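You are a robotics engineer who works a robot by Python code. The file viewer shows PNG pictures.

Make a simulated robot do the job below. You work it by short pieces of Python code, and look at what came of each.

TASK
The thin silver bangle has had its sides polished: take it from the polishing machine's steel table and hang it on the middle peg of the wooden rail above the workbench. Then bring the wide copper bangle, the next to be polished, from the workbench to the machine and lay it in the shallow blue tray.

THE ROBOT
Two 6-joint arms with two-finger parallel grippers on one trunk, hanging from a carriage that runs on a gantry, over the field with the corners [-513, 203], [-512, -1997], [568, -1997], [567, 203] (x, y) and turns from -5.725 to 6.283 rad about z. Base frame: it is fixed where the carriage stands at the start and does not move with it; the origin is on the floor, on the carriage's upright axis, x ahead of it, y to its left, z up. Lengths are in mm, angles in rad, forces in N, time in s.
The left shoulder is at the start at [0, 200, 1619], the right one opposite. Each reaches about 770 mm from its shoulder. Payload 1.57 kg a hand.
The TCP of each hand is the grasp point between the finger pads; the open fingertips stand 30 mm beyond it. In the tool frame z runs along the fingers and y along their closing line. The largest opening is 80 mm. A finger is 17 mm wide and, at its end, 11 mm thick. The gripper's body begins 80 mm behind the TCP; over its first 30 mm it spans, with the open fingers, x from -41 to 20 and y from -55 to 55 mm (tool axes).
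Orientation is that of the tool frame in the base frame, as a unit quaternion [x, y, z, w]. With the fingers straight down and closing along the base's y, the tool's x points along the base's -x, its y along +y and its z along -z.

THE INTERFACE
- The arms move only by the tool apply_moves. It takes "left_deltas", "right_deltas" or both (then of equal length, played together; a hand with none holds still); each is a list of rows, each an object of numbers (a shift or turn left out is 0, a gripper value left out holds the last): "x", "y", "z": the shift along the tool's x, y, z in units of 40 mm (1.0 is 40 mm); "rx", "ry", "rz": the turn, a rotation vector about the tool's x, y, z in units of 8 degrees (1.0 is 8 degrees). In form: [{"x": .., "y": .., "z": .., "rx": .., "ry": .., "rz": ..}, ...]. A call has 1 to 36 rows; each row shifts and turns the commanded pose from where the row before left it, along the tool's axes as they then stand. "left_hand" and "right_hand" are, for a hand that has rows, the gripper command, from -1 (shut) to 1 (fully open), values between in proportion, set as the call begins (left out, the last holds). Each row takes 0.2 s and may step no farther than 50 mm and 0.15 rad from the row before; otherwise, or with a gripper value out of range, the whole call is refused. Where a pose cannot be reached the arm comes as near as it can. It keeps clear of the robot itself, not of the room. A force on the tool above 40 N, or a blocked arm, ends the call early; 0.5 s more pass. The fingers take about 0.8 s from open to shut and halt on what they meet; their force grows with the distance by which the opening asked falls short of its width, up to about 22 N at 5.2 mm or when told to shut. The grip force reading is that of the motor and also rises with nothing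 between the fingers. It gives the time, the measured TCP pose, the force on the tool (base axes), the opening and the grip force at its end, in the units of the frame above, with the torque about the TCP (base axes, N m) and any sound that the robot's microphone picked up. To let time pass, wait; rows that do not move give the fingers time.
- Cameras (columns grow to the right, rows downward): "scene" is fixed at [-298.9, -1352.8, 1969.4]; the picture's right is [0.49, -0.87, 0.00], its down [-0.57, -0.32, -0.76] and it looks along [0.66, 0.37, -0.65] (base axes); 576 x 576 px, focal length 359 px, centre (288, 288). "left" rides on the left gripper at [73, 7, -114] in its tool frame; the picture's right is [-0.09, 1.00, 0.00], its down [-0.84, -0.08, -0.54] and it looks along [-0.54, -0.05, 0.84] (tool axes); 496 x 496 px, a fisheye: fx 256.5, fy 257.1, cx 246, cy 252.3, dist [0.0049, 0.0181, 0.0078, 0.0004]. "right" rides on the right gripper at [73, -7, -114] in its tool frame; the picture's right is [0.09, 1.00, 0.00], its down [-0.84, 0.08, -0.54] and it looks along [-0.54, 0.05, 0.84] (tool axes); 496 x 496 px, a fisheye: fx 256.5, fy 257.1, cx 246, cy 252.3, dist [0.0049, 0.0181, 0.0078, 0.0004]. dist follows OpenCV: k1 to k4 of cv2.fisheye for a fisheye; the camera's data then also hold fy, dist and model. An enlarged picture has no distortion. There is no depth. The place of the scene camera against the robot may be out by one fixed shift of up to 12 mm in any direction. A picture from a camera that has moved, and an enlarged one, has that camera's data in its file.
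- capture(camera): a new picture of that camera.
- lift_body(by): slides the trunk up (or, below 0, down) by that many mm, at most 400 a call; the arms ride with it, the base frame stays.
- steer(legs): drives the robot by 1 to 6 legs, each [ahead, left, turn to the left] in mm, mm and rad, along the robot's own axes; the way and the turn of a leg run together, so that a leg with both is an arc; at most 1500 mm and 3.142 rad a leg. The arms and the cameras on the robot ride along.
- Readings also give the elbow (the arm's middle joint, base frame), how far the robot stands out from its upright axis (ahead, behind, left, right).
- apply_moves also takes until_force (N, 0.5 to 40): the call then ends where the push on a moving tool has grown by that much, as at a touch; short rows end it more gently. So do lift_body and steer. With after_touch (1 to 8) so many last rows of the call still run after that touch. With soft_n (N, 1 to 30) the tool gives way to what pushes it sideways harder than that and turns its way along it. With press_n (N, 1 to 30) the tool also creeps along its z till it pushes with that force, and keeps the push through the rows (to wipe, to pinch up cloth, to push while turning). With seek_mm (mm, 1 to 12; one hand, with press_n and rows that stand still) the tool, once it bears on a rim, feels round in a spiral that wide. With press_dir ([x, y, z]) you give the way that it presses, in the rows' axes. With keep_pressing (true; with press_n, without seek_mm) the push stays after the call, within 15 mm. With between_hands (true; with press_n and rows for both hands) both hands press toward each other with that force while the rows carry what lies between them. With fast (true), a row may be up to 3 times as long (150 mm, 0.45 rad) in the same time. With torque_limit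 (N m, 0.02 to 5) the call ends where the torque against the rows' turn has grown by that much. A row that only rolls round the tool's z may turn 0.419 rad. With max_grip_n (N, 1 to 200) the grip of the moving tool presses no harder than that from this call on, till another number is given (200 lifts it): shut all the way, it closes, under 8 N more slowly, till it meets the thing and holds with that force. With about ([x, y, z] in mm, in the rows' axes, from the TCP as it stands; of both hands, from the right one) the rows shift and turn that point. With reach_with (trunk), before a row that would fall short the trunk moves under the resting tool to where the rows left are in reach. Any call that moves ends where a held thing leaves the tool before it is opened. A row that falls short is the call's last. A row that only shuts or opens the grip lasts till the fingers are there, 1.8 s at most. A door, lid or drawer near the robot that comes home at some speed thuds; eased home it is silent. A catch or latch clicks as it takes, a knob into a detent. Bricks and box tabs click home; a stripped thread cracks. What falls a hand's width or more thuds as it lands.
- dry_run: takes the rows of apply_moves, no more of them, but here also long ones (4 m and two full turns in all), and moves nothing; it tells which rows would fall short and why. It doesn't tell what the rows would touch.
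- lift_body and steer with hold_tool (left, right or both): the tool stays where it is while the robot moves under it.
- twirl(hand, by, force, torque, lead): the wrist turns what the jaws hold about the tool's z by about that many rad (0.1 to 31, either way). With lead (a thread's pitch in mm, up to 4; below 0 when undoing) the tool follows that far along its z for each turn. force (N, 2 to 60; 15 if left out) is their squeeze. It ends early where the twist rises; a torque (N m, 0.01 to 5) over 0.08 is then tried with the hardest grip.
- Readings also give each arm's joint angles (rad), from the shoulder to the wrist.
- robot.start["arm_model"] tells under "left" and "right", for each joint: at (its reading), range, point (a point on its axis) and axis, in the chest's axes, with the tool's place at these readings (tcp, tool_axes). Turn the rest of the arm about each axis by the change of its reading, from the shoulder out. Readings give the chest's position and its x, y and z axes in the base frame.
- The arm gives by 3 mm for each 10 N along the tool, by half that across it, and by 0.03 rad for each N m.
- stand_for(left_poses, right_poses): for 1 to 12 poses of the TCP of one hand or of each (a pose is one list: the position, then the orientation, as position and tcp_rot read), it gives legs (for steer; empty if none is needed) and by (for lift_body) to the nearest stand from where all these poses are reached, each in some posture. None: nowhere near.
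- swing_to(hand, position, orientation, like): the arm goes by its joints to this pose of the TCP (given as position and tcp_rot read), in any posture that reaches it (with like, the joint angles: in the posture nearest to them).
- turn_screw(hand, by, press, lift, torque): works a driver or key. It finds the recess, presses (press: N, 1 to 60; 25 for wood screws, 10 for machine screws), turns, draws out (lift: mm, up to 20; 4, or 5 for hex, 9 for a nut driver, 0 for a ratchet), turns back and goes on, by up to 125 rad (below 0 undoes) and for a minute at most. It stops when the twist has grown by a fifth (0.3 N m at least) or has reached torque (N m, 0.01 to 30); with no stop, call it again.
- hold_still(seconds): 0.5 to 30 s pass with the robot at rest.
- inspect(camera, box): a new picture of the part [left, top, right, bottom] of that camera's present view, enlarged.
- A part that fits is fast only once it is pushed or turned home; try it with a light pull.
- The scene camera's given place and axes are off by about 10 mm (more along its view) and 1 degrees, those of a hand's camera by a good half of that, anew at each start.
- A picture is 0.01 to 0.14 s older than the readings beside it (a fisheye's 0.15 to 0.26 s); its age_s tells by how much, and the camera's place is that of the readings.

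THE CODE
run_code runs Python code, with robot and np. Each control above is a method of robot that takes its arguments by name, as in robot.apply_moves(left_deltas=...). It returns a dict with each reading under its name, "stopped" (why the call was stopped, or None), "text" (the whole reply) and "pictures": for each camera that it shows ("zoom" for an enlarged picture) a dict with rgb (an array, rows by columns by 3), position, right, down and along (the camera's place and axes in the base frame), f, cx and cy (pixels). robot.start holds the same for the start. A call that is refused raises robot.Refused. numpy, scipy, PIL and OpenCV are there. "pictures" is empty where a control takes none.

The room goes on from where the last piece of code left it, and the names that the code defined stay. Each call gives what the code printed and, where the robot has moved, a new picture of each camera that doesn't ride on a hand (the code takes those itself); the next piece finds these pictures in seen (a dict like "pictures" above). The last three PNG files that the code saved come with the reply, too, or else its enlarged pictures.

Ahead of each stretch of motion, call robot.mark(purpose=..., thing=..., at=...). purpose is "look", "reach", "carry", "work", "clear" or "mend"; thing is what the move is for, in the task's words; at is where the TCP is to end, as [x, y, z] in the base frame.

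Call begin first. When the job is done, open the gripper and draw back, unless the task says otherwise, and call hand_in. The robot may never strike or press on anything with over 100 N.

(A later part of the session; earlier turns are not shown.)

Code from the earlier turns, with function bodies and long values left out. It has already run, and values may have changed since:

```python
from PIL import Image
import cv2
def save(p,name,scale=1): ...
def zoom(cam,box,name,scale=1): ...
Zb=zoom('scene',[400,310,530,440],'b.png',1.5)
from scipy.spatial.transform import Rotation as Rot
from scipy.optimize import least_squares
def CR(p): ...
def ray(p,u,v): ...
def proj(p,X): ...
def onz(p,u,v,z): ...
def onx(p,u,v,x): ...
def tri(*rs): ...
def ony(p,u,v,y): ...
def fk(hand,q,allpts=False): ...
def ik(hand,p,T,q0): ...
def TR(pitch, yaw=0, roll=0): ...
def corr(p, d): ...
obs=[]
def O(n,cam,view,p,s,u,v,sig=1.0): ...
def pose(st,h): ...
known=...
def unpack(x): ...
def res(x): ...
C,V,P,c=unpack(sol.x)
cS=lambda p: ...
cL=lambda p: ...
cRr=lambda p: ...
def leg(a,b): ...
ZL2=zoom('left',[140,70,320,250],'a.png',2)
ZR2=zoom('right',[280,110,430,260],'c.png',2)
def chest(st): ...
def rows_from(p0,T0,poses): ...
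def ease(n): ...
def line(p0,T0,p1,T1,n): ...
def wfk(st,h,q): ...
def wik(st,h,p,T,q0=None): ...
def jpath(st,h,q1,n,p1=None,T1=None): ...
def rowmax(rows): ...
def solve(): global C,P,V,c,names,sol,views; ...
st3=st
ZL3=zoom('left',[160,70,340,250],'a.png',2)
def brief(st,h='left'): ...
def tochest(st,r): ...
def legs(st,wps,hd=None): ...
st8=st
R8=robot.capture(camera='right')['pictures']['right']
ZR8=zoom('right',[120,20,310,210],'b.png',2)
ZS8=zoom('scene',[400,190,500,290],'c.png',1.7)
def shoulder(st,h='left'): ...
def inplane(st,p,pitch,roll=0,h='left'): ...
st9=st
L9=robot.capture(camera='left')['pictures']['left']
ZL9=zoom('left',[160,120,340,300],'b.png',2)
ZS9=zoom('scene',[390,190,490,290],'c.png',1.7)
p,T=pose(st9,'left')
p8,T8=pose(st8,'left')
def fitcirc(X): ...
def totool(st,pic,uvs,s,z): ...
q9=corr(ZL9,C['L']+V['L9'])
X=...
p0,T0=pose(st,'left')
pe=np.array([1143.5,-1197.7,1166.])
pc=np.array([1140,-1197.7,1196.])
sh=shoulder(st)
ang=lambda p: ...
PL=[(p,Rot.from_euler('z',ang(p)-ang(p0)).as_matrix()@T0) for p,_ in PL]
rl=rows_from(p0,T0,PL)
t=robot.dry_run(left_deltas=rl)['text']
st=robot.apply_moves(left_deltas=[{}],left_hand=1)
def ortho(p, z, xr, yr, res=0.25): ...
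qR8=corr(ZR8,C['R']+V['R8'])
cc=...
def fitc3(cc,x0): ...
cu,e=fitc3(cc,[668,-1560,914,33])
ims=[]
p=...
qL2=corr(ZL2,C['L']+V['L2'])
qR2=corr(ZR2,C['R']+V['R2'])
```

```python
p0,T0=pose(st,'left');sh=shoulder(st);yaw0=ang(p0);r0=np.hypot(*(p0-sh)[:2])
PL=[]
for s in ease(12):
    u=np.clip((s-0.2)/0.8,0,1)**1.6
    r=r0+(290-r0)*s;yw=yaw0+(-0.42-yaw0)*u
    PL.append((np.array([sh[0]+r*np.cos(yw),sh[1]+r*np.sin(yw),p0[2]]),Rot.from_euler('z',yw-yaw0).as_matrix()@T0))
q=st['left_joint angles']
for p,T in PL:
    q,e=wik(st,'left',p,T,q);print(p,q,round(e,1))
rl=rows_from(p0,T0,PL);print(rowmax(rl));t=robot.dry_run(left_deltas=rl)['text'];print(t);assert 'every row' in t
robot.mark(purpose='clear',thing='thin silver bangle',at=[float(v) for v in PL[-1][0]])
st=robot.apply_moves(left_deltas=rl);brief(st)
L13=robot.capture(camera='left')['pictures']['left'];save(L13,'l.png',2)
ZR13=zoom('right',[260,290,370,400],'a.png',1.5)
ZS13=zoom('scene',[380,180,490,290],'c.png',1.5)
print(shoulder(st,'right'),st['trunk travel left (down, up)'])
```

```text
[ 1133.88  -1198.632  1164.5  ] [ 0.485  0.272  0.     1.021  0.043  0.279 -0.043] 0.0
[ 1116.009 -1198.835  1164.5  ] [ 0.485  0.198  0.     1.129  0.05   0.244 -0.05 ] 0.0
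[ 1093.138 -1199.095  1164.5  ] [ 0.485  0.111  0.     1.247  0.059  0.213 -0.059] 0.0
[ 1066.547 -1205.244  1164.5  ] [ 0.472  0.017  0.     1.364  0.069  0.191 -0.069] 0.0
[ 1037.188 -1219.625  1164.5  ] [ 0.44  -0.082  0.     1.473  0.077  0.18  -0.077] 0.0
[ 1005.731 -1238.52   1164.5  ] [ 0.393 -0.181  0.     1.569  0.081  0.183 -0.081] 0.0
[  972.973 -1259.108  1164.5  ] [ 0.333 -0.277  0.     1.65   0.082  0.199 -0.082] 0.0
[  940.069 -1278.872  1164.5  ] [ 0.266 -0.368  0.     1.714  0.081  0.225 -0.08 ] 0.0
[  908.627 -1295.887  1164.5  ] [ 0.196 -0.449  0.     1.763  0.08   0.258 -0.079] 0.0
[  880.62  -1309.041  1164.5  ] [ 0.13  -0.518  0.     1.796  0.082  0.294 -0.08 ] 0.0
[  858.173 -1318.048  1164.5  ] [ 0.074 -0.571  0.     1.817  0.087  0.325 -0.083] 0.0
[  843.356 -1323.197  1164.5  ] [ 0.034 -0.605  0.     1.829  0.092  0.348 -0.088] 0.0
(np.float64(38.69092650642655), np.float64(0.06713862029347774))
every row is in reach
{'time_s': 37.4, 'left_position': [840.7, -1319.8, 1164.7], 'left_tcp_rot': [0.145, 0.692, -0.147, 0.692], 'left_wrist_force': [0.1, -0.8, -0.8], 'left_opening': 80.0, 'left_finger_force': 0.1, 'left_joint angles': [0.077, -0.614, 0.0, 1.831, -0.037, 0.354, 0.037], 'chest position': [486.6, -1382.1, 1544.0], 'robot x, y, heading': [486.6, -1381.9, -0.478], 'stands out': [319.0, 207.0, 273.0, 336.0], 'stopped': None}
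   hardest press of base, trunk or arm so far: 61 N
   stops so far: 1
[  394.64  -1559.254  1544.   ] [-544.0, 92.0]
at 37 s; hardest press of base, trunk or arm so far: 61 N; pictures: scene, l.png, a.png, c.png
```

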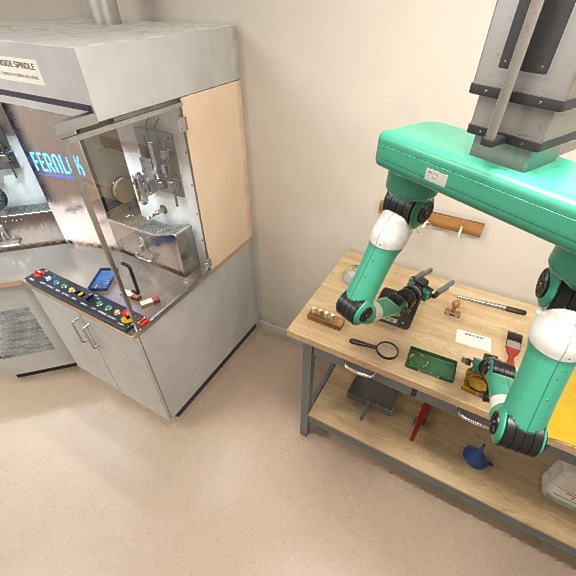

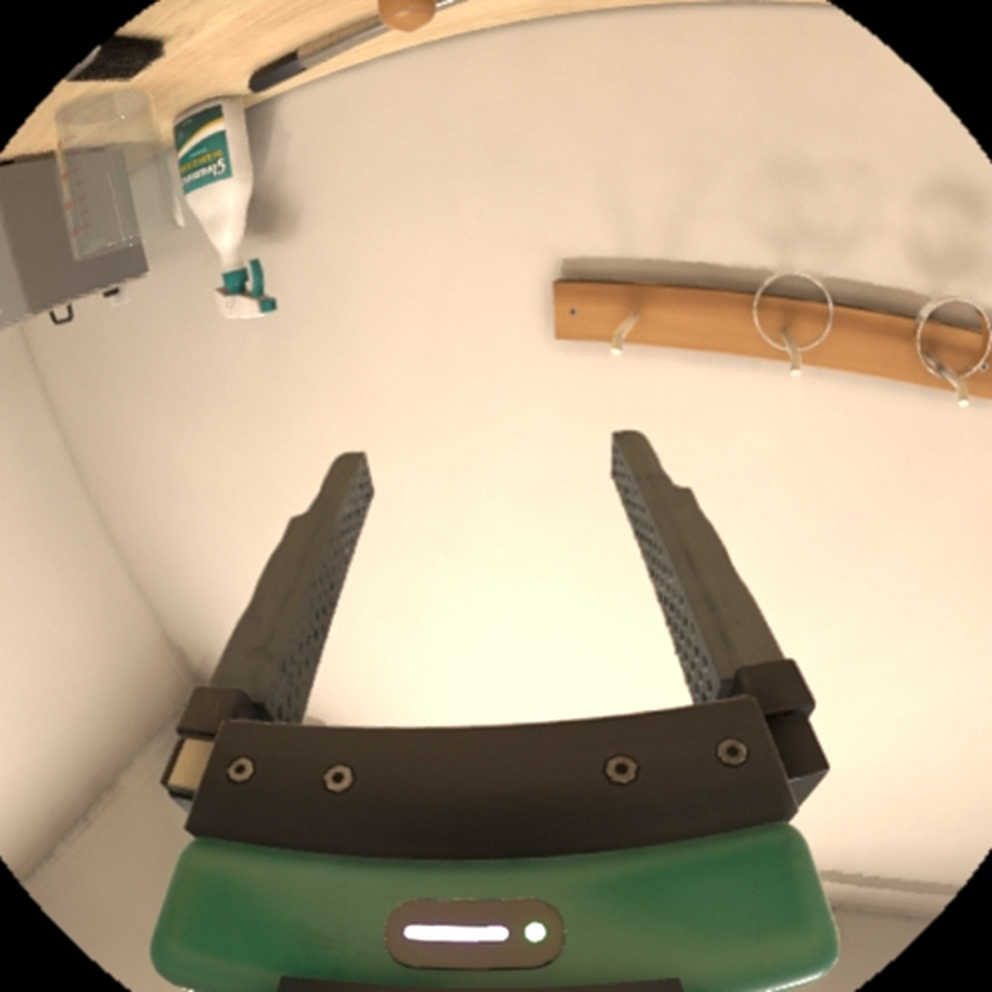

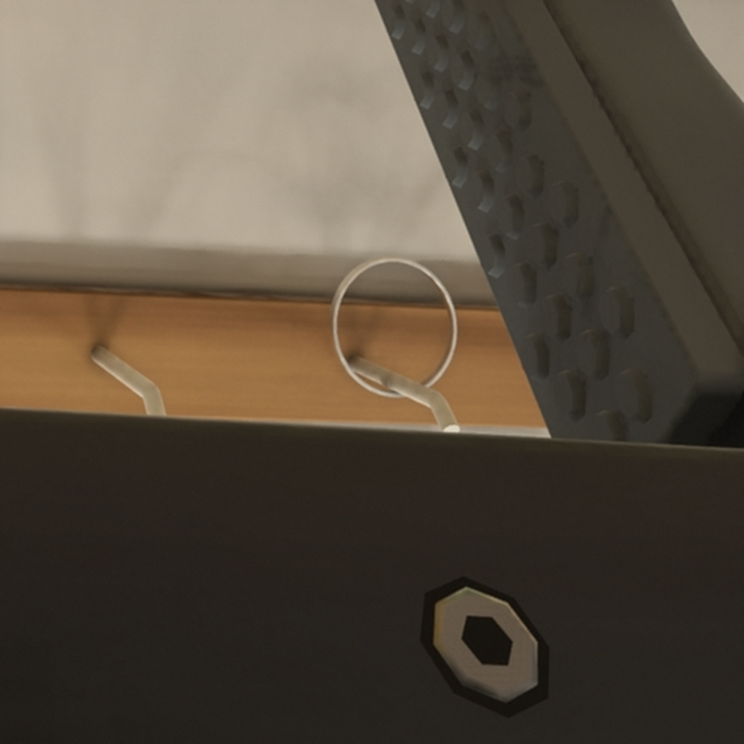

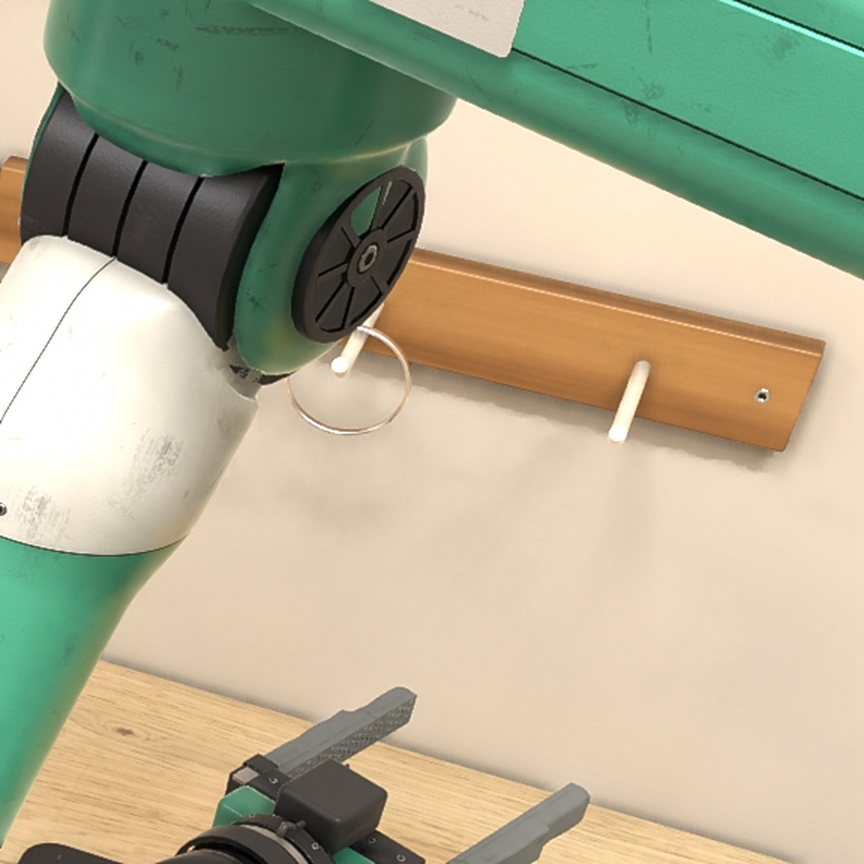

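```python
robot.mark(purpose='reach',thing='wide copper bangle',at=[657,-1586,937])
st=robot.lift_body(by=84);brief(st,'right');st14=st
R14=robot.capture(camera='right')['pictures']['right'];save(R14,'r.png',2)
ZS14=zoom('scene',[440,345,536,441],'c.png',1.7)
p0,T0=pose(st,'right')
g=np.array([657.3,-1586,937.]);sh=shoulder(st,'right');ay=np.degrees(ang(g));print(ay)
ph=np.array([g[0]-2,g[1],985]);Th=TR(10,ay,ay+25)
print(TR(0,ay,ay+25),TR(0,-25))
PR=line(p0,T0,ph,Th,9)
q=st['right_joint angles']
for p,T in PR+line(ph,Th,g+[0,0,12],TR(0,-25),4)+[(g,TR(0,-25))]:
    q,e=wik(st,'right',p,T,q);print(p,q,round(e,1))
rr=rows_from(p0,T0,PR);print(rowmax(rr));t=robot.dry_run(right_deltas=rr)['text'];print(t)
```

```text
{'time_s': 38.9, 'right_position': [645.5, -1531.0, 1111.2], 'right_tcp_rot': [-0.053, 0.92, 0.022, 0.388], 'right_wrist_force': [0.1, 1.0, 0.5], 'right_opening': 80.1, 'right_finger_force': 0.0, 'right_joint angles': [-0.581, -0.55, 0.0, 1.895, 0.023, -0.546, -0.03], 'chest position': [484.7, -1382.5, 1629.6], 'robot x, y, heading': [486.6, -1381.9, -0.478], 'stands out': [319.0, 207.0, 273.0, 336.0], 'stopped': None}
   hardest press of base, trunk or arm so far: 61 N
   stops so far: 1
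-5.687043787496817
[[-0.906  0.423  0.   ]
 [ 0.423  0.906 -0.   ]
 [-0.     0.    -1.   ]] [[-0.906  0.423  0.   ]
 [ 0.423  0.906 -0.   ]
 [-0.     0.    -1.   ]]
[  646.1   -1534.365  1103.479] [-0.583 -0.524  0.     1.874 -0.009 -0.588  0.031] 0.0
[  647.066 -1539.789  1091.032] [-0.568 -0.488  0.     1.841 -0.021 -0.652  0.081] 0.0
[  648.295 -1546.685  1075.21 ] [-0.545 -0.438  0.     1.792 -0.027 -0.73   0.132] 0.0
[  649.681 -1554.464  1057.362] [-0.515 -0.375  0.     1.723 -0.026 -0.811  0.18 ] 0.0
[  651.119 -1562.536  1038.838] [-0.482 -0.304  0.     1.634 -0.021 -0.886  0.224] 0.0
[  652.505 -1570.315  1020.99 ] [-0.448 -0.228  0.     1.529 -0.015 -0.945  0.263] 0.0
[  653.734 -1577.211  1005.168] [-0.417 -0.156  0.     1.401 -0.008 -0.96   0.295] 4.0
[  654.7   -1582.635   992.721] [-0.394 -0.089  0.     1.278 -0.003 -0.96   0.321] 7.3
[  655.3 -1586.    985. ] [-0.379 -0.043  0.     1.194  0.    -0.96   0.336] 8.4
[  655.678 -1586.      978.194] [-0.379 -0.     0.     1.117  0.    -0.96   0.336] 8.4
[  656.3 -1586.    967. ] [-0.379  0.075  0.     0.981  0.    -0.96   0.337] 6.4
[  656.922 -1586.      955.806] [-0.379  0.153  0.     0.841  0.    -0.96   0.337] 1.6
[  657.3 -1586.    949. ] [-0.38   0.212  0.     0.723 -0.    -0.935  0.337] 0.0
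[  657.3 -1586.    937. ] [-0.38   0.295  0.     0.506 -0.    -0.802  0.337] 0.0
(np.float64(20.256994607417013), np.float64(0.12041378681358728))
right hand would fall short: row 7, 8 (row 7: joint 5 at its end (1 is at the shoulder); short by 7.0 mm and 0.052 rad; no clear posture reaches the last pose from here; it does with the tool turned by [-0.227, 0.105, -0.035] rad about the base axes; with reach_with the robot looks for a place from which the rows are in reach)
at 39 s; hardest press of base, trunk or arm so far: 61 N; pictures: scene, r.png, c.png
```

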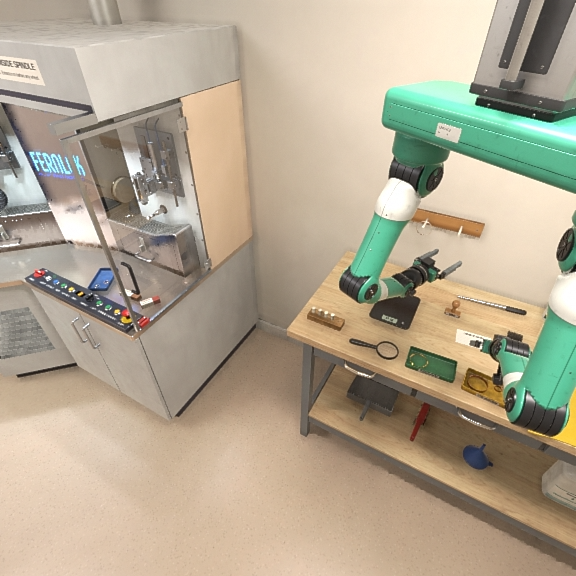

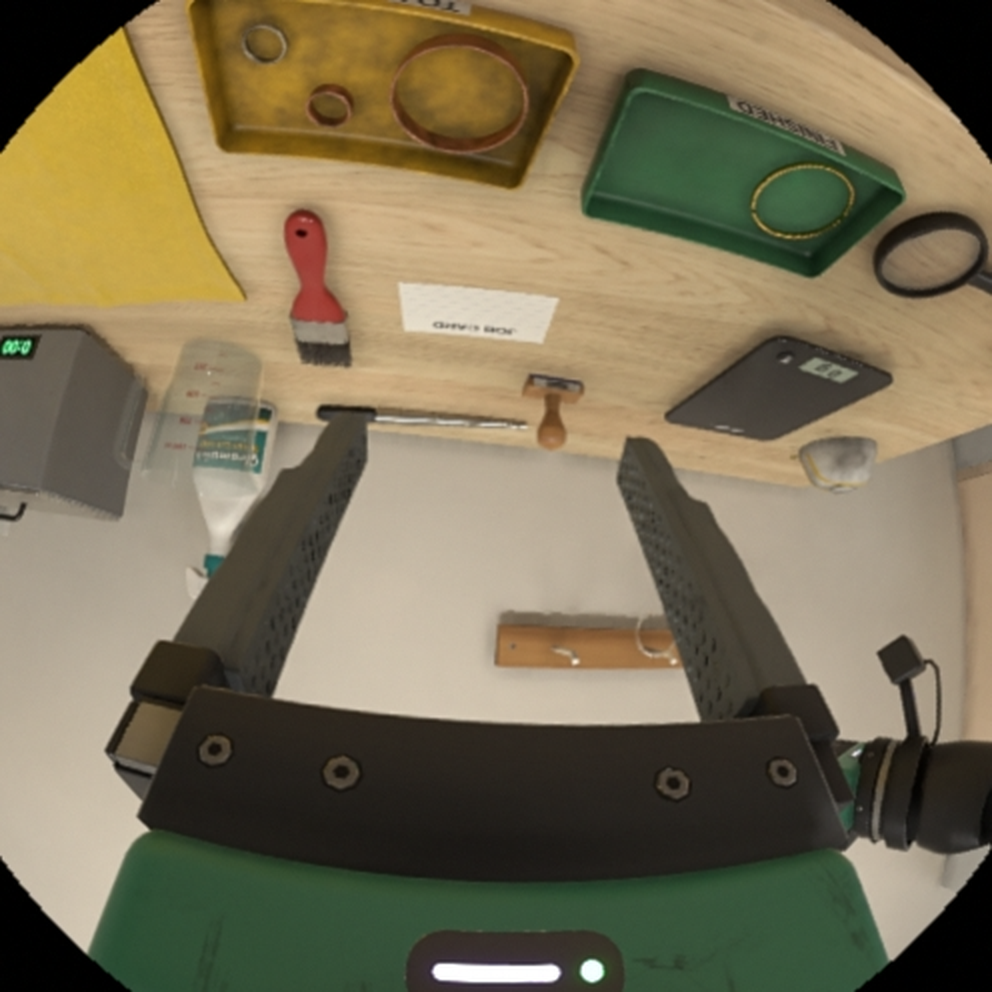

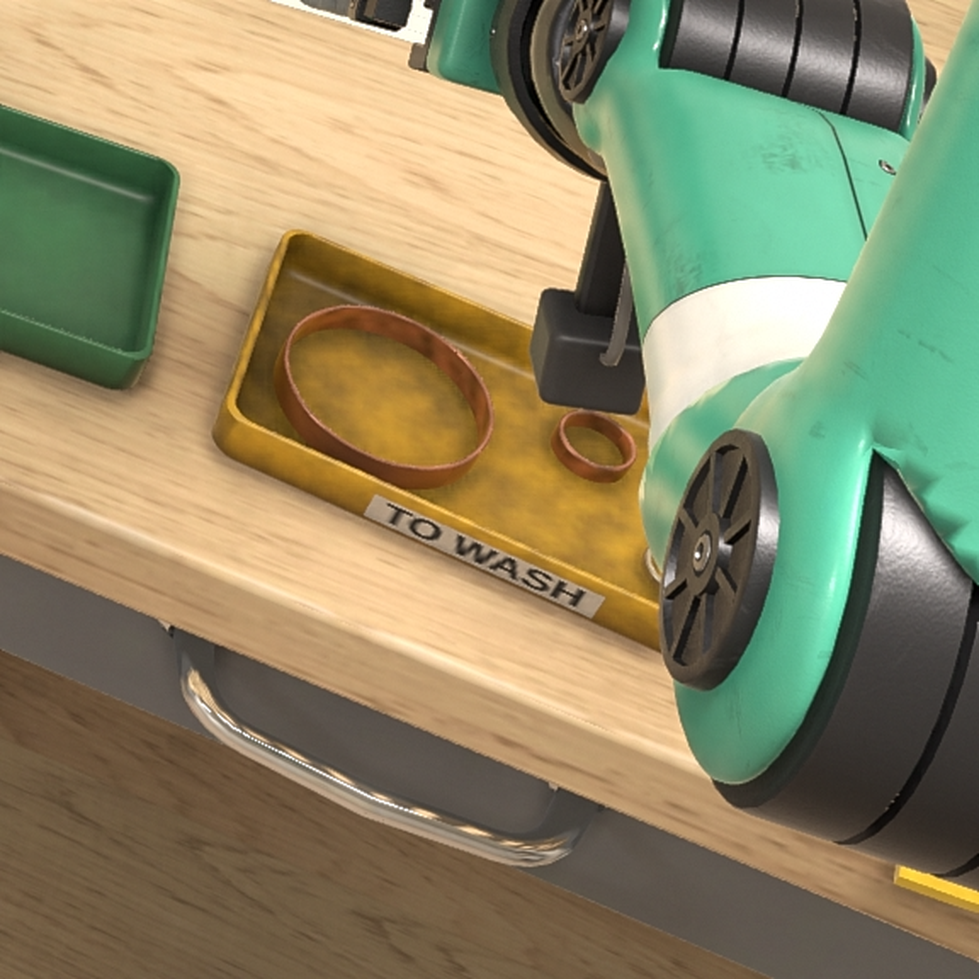

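```python
ZR14=zoom('right',[145,5,295,155],'a.png',2)
def minpitch(st,h,p,lim=-0.92):
    sh=shoulder(st,h);ay=np.degrees(np.arctan2(p[1]-sh[1],p[0]-sh[0]));q=None
    for pt in np.arange(0,80,1.0):
        q,e=wik(st,h,p,TR(pt,ay),q)
        if e<0.1 and q[5]>lim: return pt
ph=np.array([g[0]-4,g[1],975]);pt=minpitch(st,'right',ph);print(pt);Th=TR(pt,ay,ay+25)
PR=line(p0,T0,ph,Th,9)
q=st['right_joint angles']
for p,T in PR:
    q,e=wik(st,'right',p,T,q);print(p,q,round(e,1))
rr=rows_from(p0,T0,PR);print(rowmax(rr));t=robot.dry_run(right_deltas=rr)['text'];print(t);assert 'every row' in t
robot.mark(purpose='reach',thing='wide copper bangle',at=[657,-1586,937])
st=robot.apply_moves(right_deltas=rr,right_hand=-0.55);brief(st,'right');st15=st
R15=robot.capture(camera='right')['pictures']['right'];save(R15,'r.png',2)
ZR15=zoom('right',[170,120,370,320],'b.png',2)
```

```text
13.0
[  645.977 -1534.365  1102.867] [-0.582 -0.525  0.     1.869 -0.008 -0.58   0.03 ] 0.0
[  646.747 -1539.789  1089.434] [-0.567 -0.49   0.     1.83  -0.02  -0.63   0.08 ] 0.0
[  647.724 -1546.685  1072.358] [-0.544 -0.442  0.     1.772 -0.026 -0.691  0.132] 0.0
[  648.828 -1554.464  1053.095] [-0.515 -0.383  0.     1.696 -0.026 -0.755  0.18 ] 0.0
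[  649.972 -1562.536  1033.105] [-0.481 -0.315  0.     1.602 -0.021 -0.812  0.224] 0.0
[  651.076 -1570.315  1013.842] [-0.447 -0.242  0.     1.493 -0.015 -0.857  0.263] 0.0
[  652.053 -1577.211   996.766] [-0.417 -0.171  0.     1.378 -0.008 -0.886  0.295] 0.0
[  652.823 -1582.635   983.333] [-0.393 -0.109  0.     1.271 -0.003 -0.899  0.32 ] 0.0
[  653.3 -1586.    975. ] [-0.378 -0.067  0.     1.196  0.001 -0.901  0.335] 0.0
(np.float64(21.58974664450553), np.float64(0.11455464542335558))
every row is in reach
{'time_s': 41.2, 'right_position': [653.3, -1586.4, 976.6], 'right_tcp_rot': [0.213, 0.971, 0.015, 0.111], 'right_wrist_force': [-0.3, -0.6, 0.3], 'right_opening': 18.1, 'right_finger_force': 0.0, 'right_joint angles': [-0.367, -0.072, 0.0, 1.211, 0.009, -0.913, 0.314], 'chest position': [484.7, -1382.5, 1629.6], 'robot x, y, heading': [486.6, -1381.9, -0.478], 'stands out': [319.0, 207.0, 273.0, 281.0], 'stopped': None}
   hardest press of base, trunk or arm so far: 61 N
   stops so far: 1
at 41 s; hardest press of base, trunk or arm so far: 61 N; pictures: scene, a.png, r.png, b.png
```

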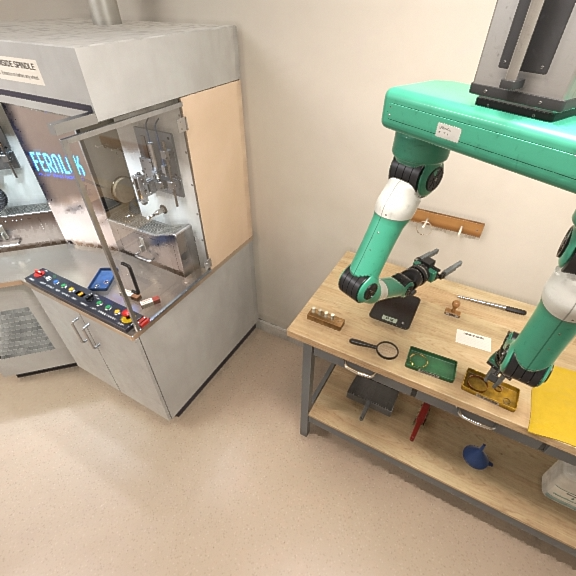

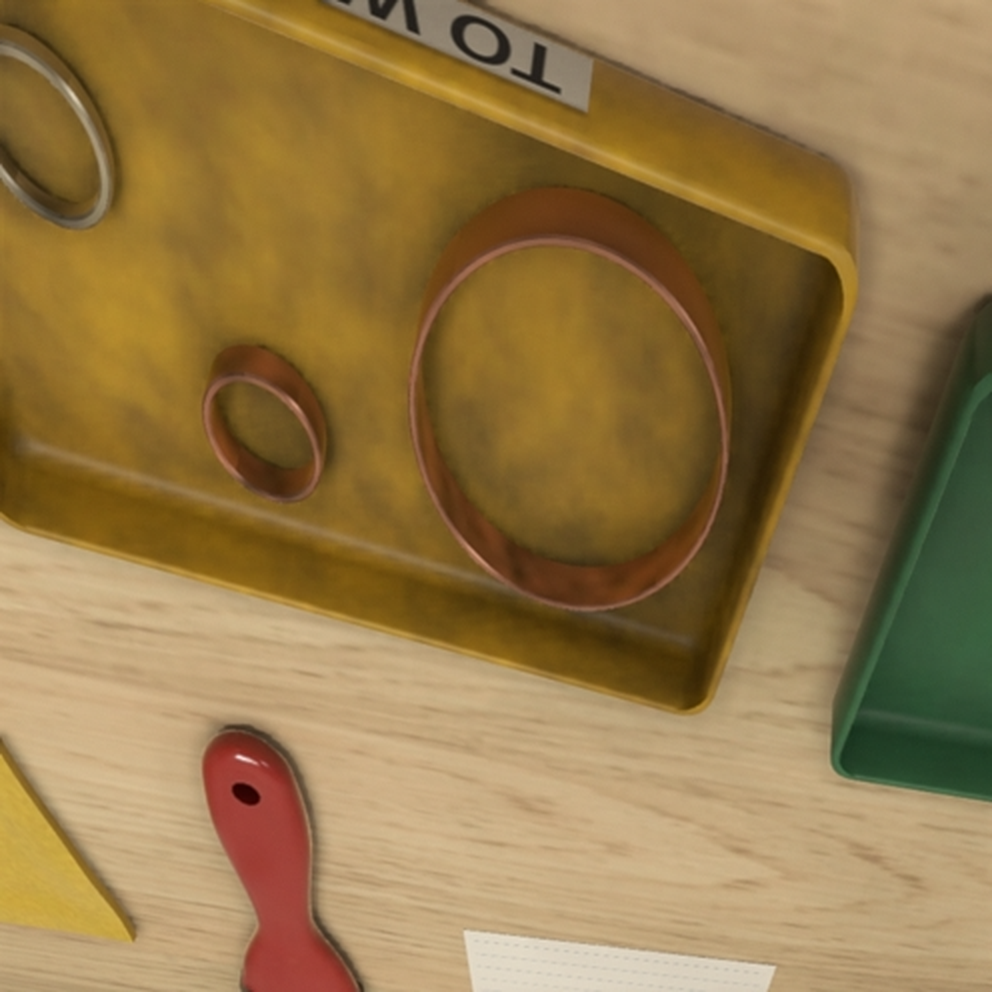

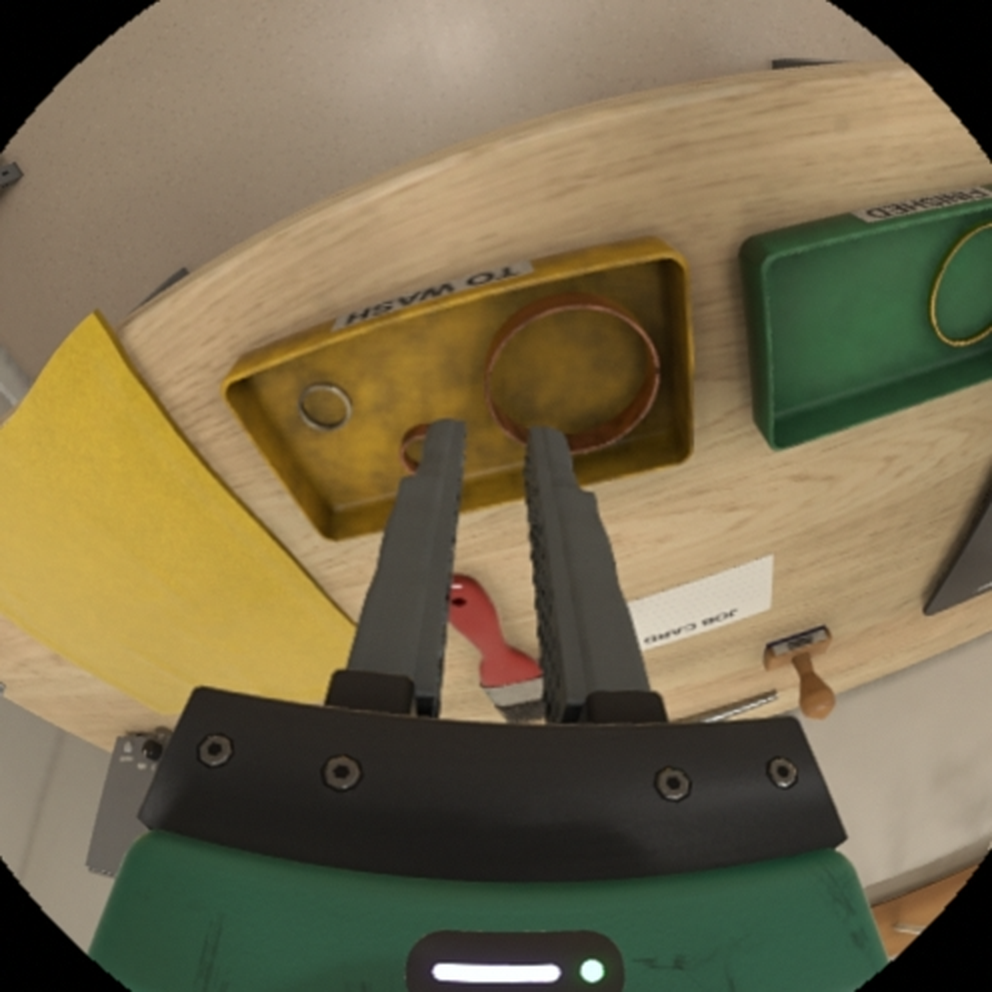

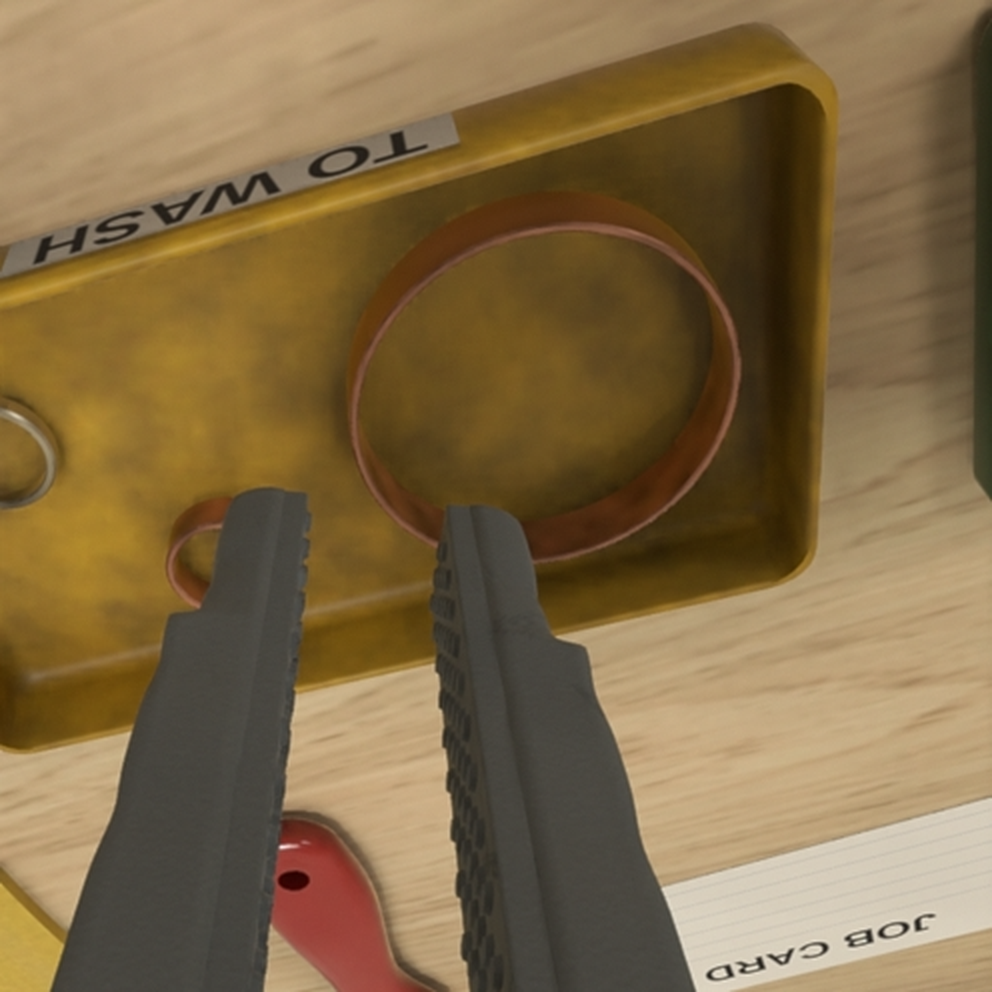

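```python
obs[:]=[o for o in obs if o[0] not in('lblRT','lblLT') or o[1]!='S']
for n,u,v in [('hole',258,836),('lblLB',557,337),('cloth',166,918)]: O(n,'R','R8',ZR8,2,u,v)
for n,u,v in [('hole',246,794),('lblLT',587,112),('lblLB',593,60),('ringC',262,438),('cardNR',464,931),('cardNL',776,967),('cloth',133,940)]: O(n,'R','R14',ZR14,2,u,v)
for n,u,v in [('hole',293,880),('lblLT',459,143),('lblLB',452,112)]: O(n,'R','R15',ZR15,2,u,v)
for n,u,v in [('lblRT',332,331),('cardNL',773,555)]: O(n,'R','R15',R15,2,u,v)
O('hole','S','S',Zb,1.5,729,396);O('lblLT','S','S',ZS14,1.7,374,494);O('lblLB','S','S',ZS14,1.7,363,516);O('lblRT','S','S',ZS14,1.7,607,598)
p15,T15=pose(st15,'right')
known.append((p15+T15@[6.6,-9.6,30],'R','R15',ZR15,305/2,493/2,3));known.append((p15+T15@[6.6,9.6,30],'R','R15',ZR15,447/2,506/2,3))
p3,T3=pose(st3,'left')
known.append((p3+T3@[6.6,-40.6,30],'L','L3',ZL3,188/2,884/2,3));known.append((p3+T3@[6.6,40.6,30],'L','L3',ZL3,742/2,840/2,3))
solve()
qR8=corr(ZR8,C['R']+V['R8']);qR14=corr(ZR14,C['R']+V['R14']);qR15=corr(ZR15,C['R']+V['R15'])
cc=[(qR8,2,[(393,578),(505,480),(698,620),(590,726),(440,497),(640,523),(450,680),(665,698)]),
(qR14,2,[(413,395),(550,241),(726,455),(590,608),(465,272),(665,292),(480,560),(690,556)]),
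(qR15,2,[(353,415),(570,227),(738,368),(590,550),(430,278),(690,268),(395,519),(695,483)])]
cu,e=fitc3(cc,[668,-1560,914,33]);print(cu,e)
for q_,s_,uv in cc: print(fitcirc(np.array([onz(q_,u/2,v/2,cu[2]) for u,v in uv])))
cb=[(qR14,2,[(560,187),(480,212),(650,220)]),(qR15,2,[(565,192),(450,222),(660,218)])]
for z in np.arange(901,909):
    print(z,[round(float(np.linalg.norm(onz(q_,u/2,v/2,z)[:2]-cu[:2])-cu[3]),1) for q_,s_,uv in cb for u,v in uv],round(float(np.linalg.norm(onz(qR14,590/2,567/2,z)[:2]-cu[:2])-cu[3]),1),round(float(np.linalg.norm(onz(qR8,580/2,685/2,z)[:2]-cu[:2])-cu[3]),1))
for n in ['cardNR','cardNL','ringC','lblLB','lblLT']: print(n,P[n])
print(proj(qR15,[p15+T15@[6.6,-9.6,30],p15+T15@[6.6,9.6,30]])*2)
```

```text
74.64986787457664
416
{'L': array([ 0.236, -1.969, -8.876, -0.002,  0.006, -0.008]), 'R': array([ 0.998,  1.706, -0.263, -0.001, -0.01 , -0.002]), 'S': array([ 1.496, -4.741,  8.237,  0.009, -0.006,  0.   ])}
[467.094 335.035 815.874  32.25 ]
[0.768 0.916 0.779 0.003 0.002 0.002 0.688 0.732 0.775 0.002 0.002 0.002 3.014 4.085 1.194 0.003 0.002 0.001]
[0.648 0.589 0.96  0.14 ]
[  670.513 -1557.045   915.542    32.557] 0.4473826436494548
(array([  670.627, -1557.008,    32.556]), np.float64(0.23376508105416605))
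(array([  670.446, -1556.718,    32.515]), np.float64(0.22267092348526063))
(array([  670.786, -1557.121,    32.684]), np.float64(0.35799771068128905))
901 [-0.9, -0.6, -0.3, -0.7, -0.8, 0.3] 1.7 3.1
902 [-0.4, -0.2, 0.1, -0.3, -0.4, 0.4] 1.0 1.9
903 [0.1, 0.2, 0.6, 0.1, 0.1, 0.6] 0.2 0.7
904 [0.6, 0.5, 1.1, 0.5, 0.5, 0.8] -0.6 -0.5
905 [1.2, 0.9, 1.6, 0.8, 1.0, 1.0] -1.4 -1.7
906 [1.7, 1.3, 2.1, 1.2, 1.4, 1.2] -2.1 -2.9
907 [2.2, 1.7, 2.6, 1.6, 1.8, 1.4] -2.9 -4.0
908 [2.7, 2.1, 3.1, 2.0, 2.3, 1.7] -3.7 -5.2
cardNR [  857.173 -1583.731   900.381]
cardNL [  845.28  -1457.338   900.063]
ringC [  684.136 -1622.185   912.621]
lblLB [  621.501 -1558.778   905.69 ]
lblLT [  621.718 -1558.803   917.185]
[[307.442 489.777]
 [438.048 501.36 ]]
at 41 s; hardest press of base, trunk or arm so far: 61 N; pictures: none, as the robot has not moved
```

```python
p0,T0=pose(st,'right');sh=shoulder(st,'right')
a=np.radians(-115);g=np.array([670.7+32.5*np.cos(a),-1557.1+32.5*np.sin(a),936.0]);ay=np.degrees(ang(g));print(g)
PR=[]
for z,pt,back in [(971,10.8,3.5),(963,7.5,2.8),(954,3.5,1.5),(946,0.5,0.2),(940,0,0),(936,0,0)]:
    PR.append((np.array([g[0]-back,g[1],z]),TR(pt,ay,ay+25)))
q=st['right_joint angles']
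for p,T in PR:
    q,e=wik(st,'right',p,T,q);print(p,q,round(e,1))
rr=rows_from(p0,T0,PR);t=robot.dry_run(right_deltas=rr)['text'];print(t);assert 'every row' in t
robot.mark(purpose='reach',thing='wide copper bangle',at=[float(v) for v in g])
st=robot.apply_moves(right_deltas=rr,until_force=4);brief(st,'right');st16=st
ZR16=zoom('right',[170,120,370,320],'b.png',2)
ZS16=zoom('scene',[440,345,536,441],'c.png',1.7)
```

```text
[  656.965 -1586.555   936.   ]
[  653.465 -1586.555   971.   ] [-0.376 -0.032  0.     1.146  0.    -0.925  0.333] 0.0
[  654.165 -1586.555   963.   ] [-0.376  0.031  0.     1.041  0.    -0.941  0.334] 0.0
[  655.465 -1586.555   954.   ] [-0.377  0.121  0.     0.883  0.    -0.943  0.334] 0.0
[  656.765 -1586.555   946.   ] [-0.377  0.215  0.     0.7    0.    -0.906  0.335] 0.0
[  656.965 -1586.555   940.   ] [-0.377  0.267  0.     0.578 -0.    -0.844  0.335] 0.0
[  656.965 -1586.555   936.   ] [-0.377  0.304  0.     0.484  0.    -0.788  0.335] 0.0
every row is in reach
{'time_s': 43.4, 'right_position': [657.5, -1585.3, 936.7], 'right_tcp_rot': [0.218, 0.976, -0.001, 0.0], 'right_wrist_force': [-1.0, 0.5, 1.0], 'right_opening': 18.1, 'right_finger_force': 0.1, 'right_joint angles': [-0.38, 0.288, 0.0, 0.518, -0.005, -0.805, 0.344], 'chest position': [484.7, -1382.5, 1629.6], 'robot x, y, heading': [486.6, -1381.9, -0.478], 'stands out': [319.0, 207.0, 273.0, 282.0], 'stopped': None}
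   hardest press of base, trunk or arm so far: 61 N
   stops so far: 1
at 43 s; hardest press of base, trunk or arm so far: 61 N; pictures: scene, b.png, c.png
```

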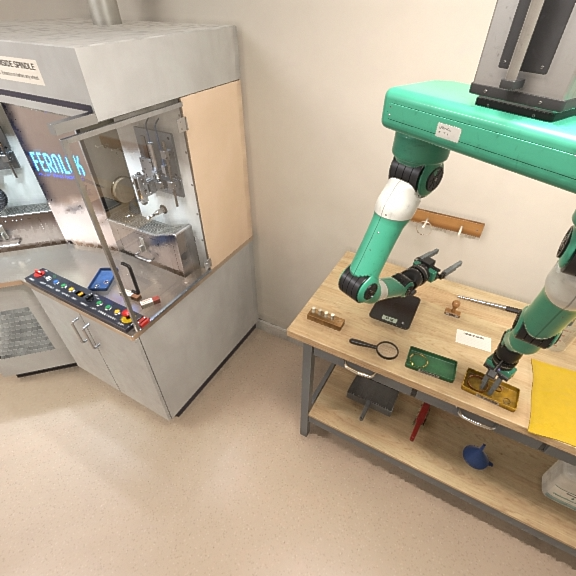

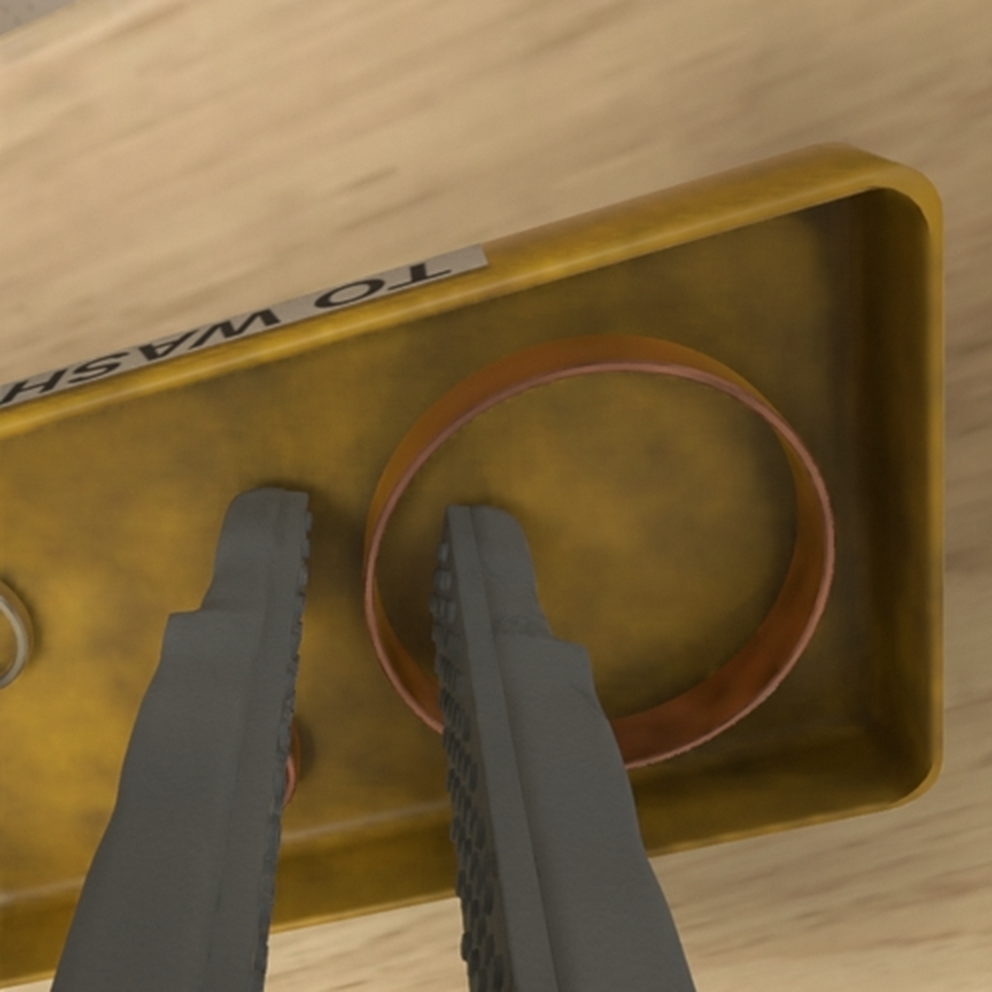

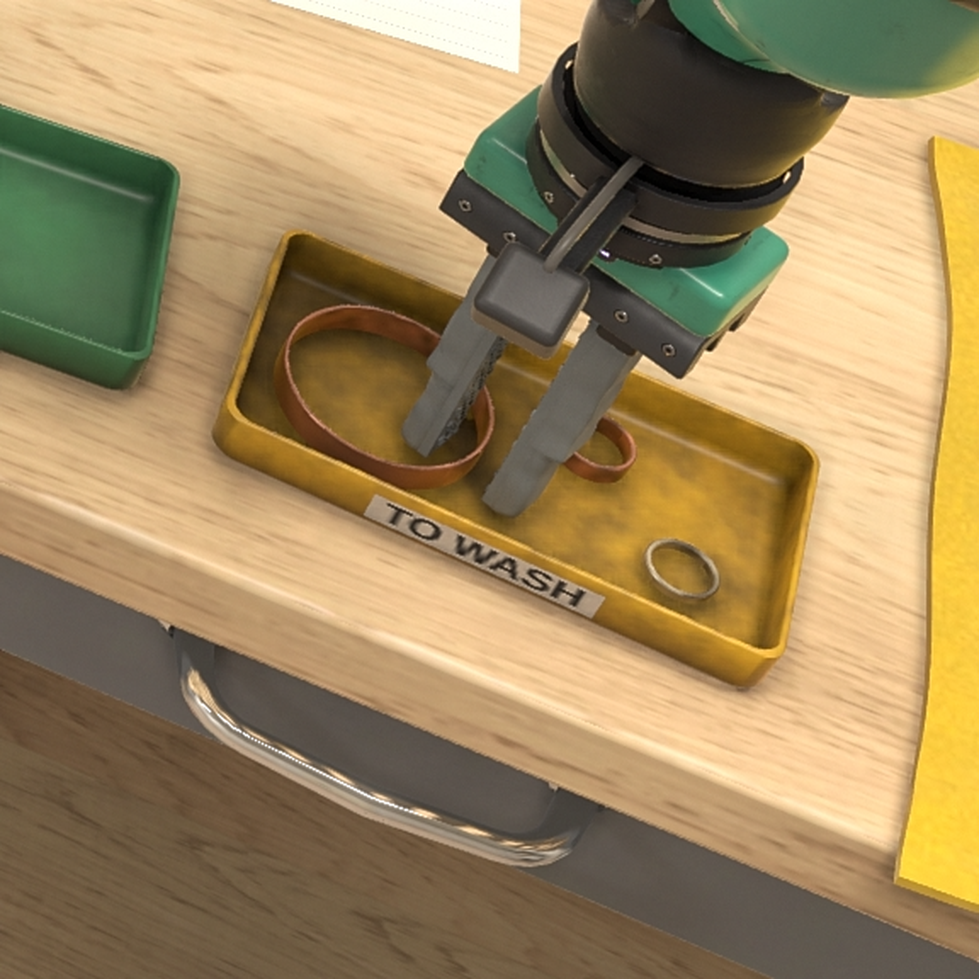

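```python
st=robot.apply_moves(right_deltas=[{}],right_hand=-1,max_grip_n=20);brief(st,'right');st17=st
ZR17=zoom('right',[170,120,370,320],'a.png',2)
p0,T0=pose(st,'right');ay=np.degrees(ang(p0));dirv=np.array([np.cos(np.radians(ay)),np.sin(np.radians(ay)),0])
PR=[]
for z,pt in [(941,0),(948,0.7),(957,4.5),(968,9.5),(980,14.5),(991,18.5),(1000,21.5),(1005,23)]:
    PR.append((np.r_[p0[:2],z]-dirv*min(30*np.sin(np.radians(pt)),4),TR(pt,ay)@TR(0,ay).T@T0))
q=st['right_joint angles']
for p,T in PR:
    q,e=wik(st,'right',p,T,q);print(p,q,round(e,1))
rr=rows_from(p0,T0,PR);t=robot.dry_run(right_deltas=rr)['text'];print(t);assert 'every row' in t
assert st['right_opening']<5 and st['stopped'] is None
robot.mark(purpose='carry',thing='wide copper bangle',at=[495,188,848])
st=robot.apply_moves(right_deltas=rr);brief(st,'right');st18=st
ZR18=zoom('right',[170,120,370,320],'b.png',2)
ZS18=zoom('scene',[440,335,536,431],'c.png',1.7)
```

```text
{'time_s': 44.0, 'right_position': [657.5, -1585.3, 936.7], 'right_tcp_rot': [0.218, 0.976, -0.001, 0.0], 'right_wrist_force': [-0.7, -0.4, 0.8], 'right_opening': 2.2, 'right_finger_force': 21.6, 'right_joint angles': [-0.38, 0.288, 0.0, 0.517, -0.005, -0.805, 0.344], 'chest position': [484.7, -1382.5, 1629.6], 'robot x, y, heading': [486.6, -1381.9, -0.478], 'stands out': [320.0, 207.0, 273.0, 282.0], 'stopped': None}
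   hardest press of base, trunk or arm so far: 61 N
   stops so far: 1
[  657.5 -1585.3   941. ] [-0.384  0.262  0.     0.592 -0.003 -0.854  0.346] 0.0
[  657.135 -1585.265   948.   ] [-0.384  0.203  0.     0.732 -0.003 -0.922  0.346] 0.0
[  655.157 -1585.073   957.   ] [-0.384  0.094  0.     0.935 -0.003 -0.951  0.346] 0.0
[  653.519 -1584.914   968.   ] [-0.384 -0.01   0.     1.11  -0.003 -0.934  0.347] 0.0
[  653.519 -1584.914   980.   ] [-0.384 -0.093  0.     1.241 -0.003 -0.895  0.347] 0.0
[  653.519 -1584.914   991.   ] [-0.385 -0.155  0.     1.334 -0.004 -0.856  0.347] 0.0
[  653.519 -1584.914  1000.   ] [-0.385 -0.2    0.     1.398 -0.004 -0.823  0.348] 0.0
[  653.519 -1584.914  1005.   ] [-0.385 -0.221  0.     1.43  -0.004 -0.807  0.348] 0.0
every row is in reach
{'time_s': 46.1, 'right_position': [653.8, -1584.7, 1003.0], 'right_tcp_rot': [0.212, 0.956, 0.024, 0.199], 'right_wrist_force': [0.7, 0.3, -0.5], 'right_opening': 2.2, 'right_finger_force': 22.6, 'right_joint angles': [-0.382, -0.223, 0.0, 1.426, -0.002, -0.801, 0.342], 'chest position': [484.7, -1382.5, 1629.6], 'robot x, y, heading': [486.6, -1381.9, -0.478], 'stands out': [319.0, 207.0, 273.0, 282.0], 'stopped': None}
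   hardest press of base, trunk or arm so far: 61 N
   stops so far: 1
at 46 s; hardest press of base, trunk or arm so far: 61 N; pictures: scene, a.png, b.png, c.png
```

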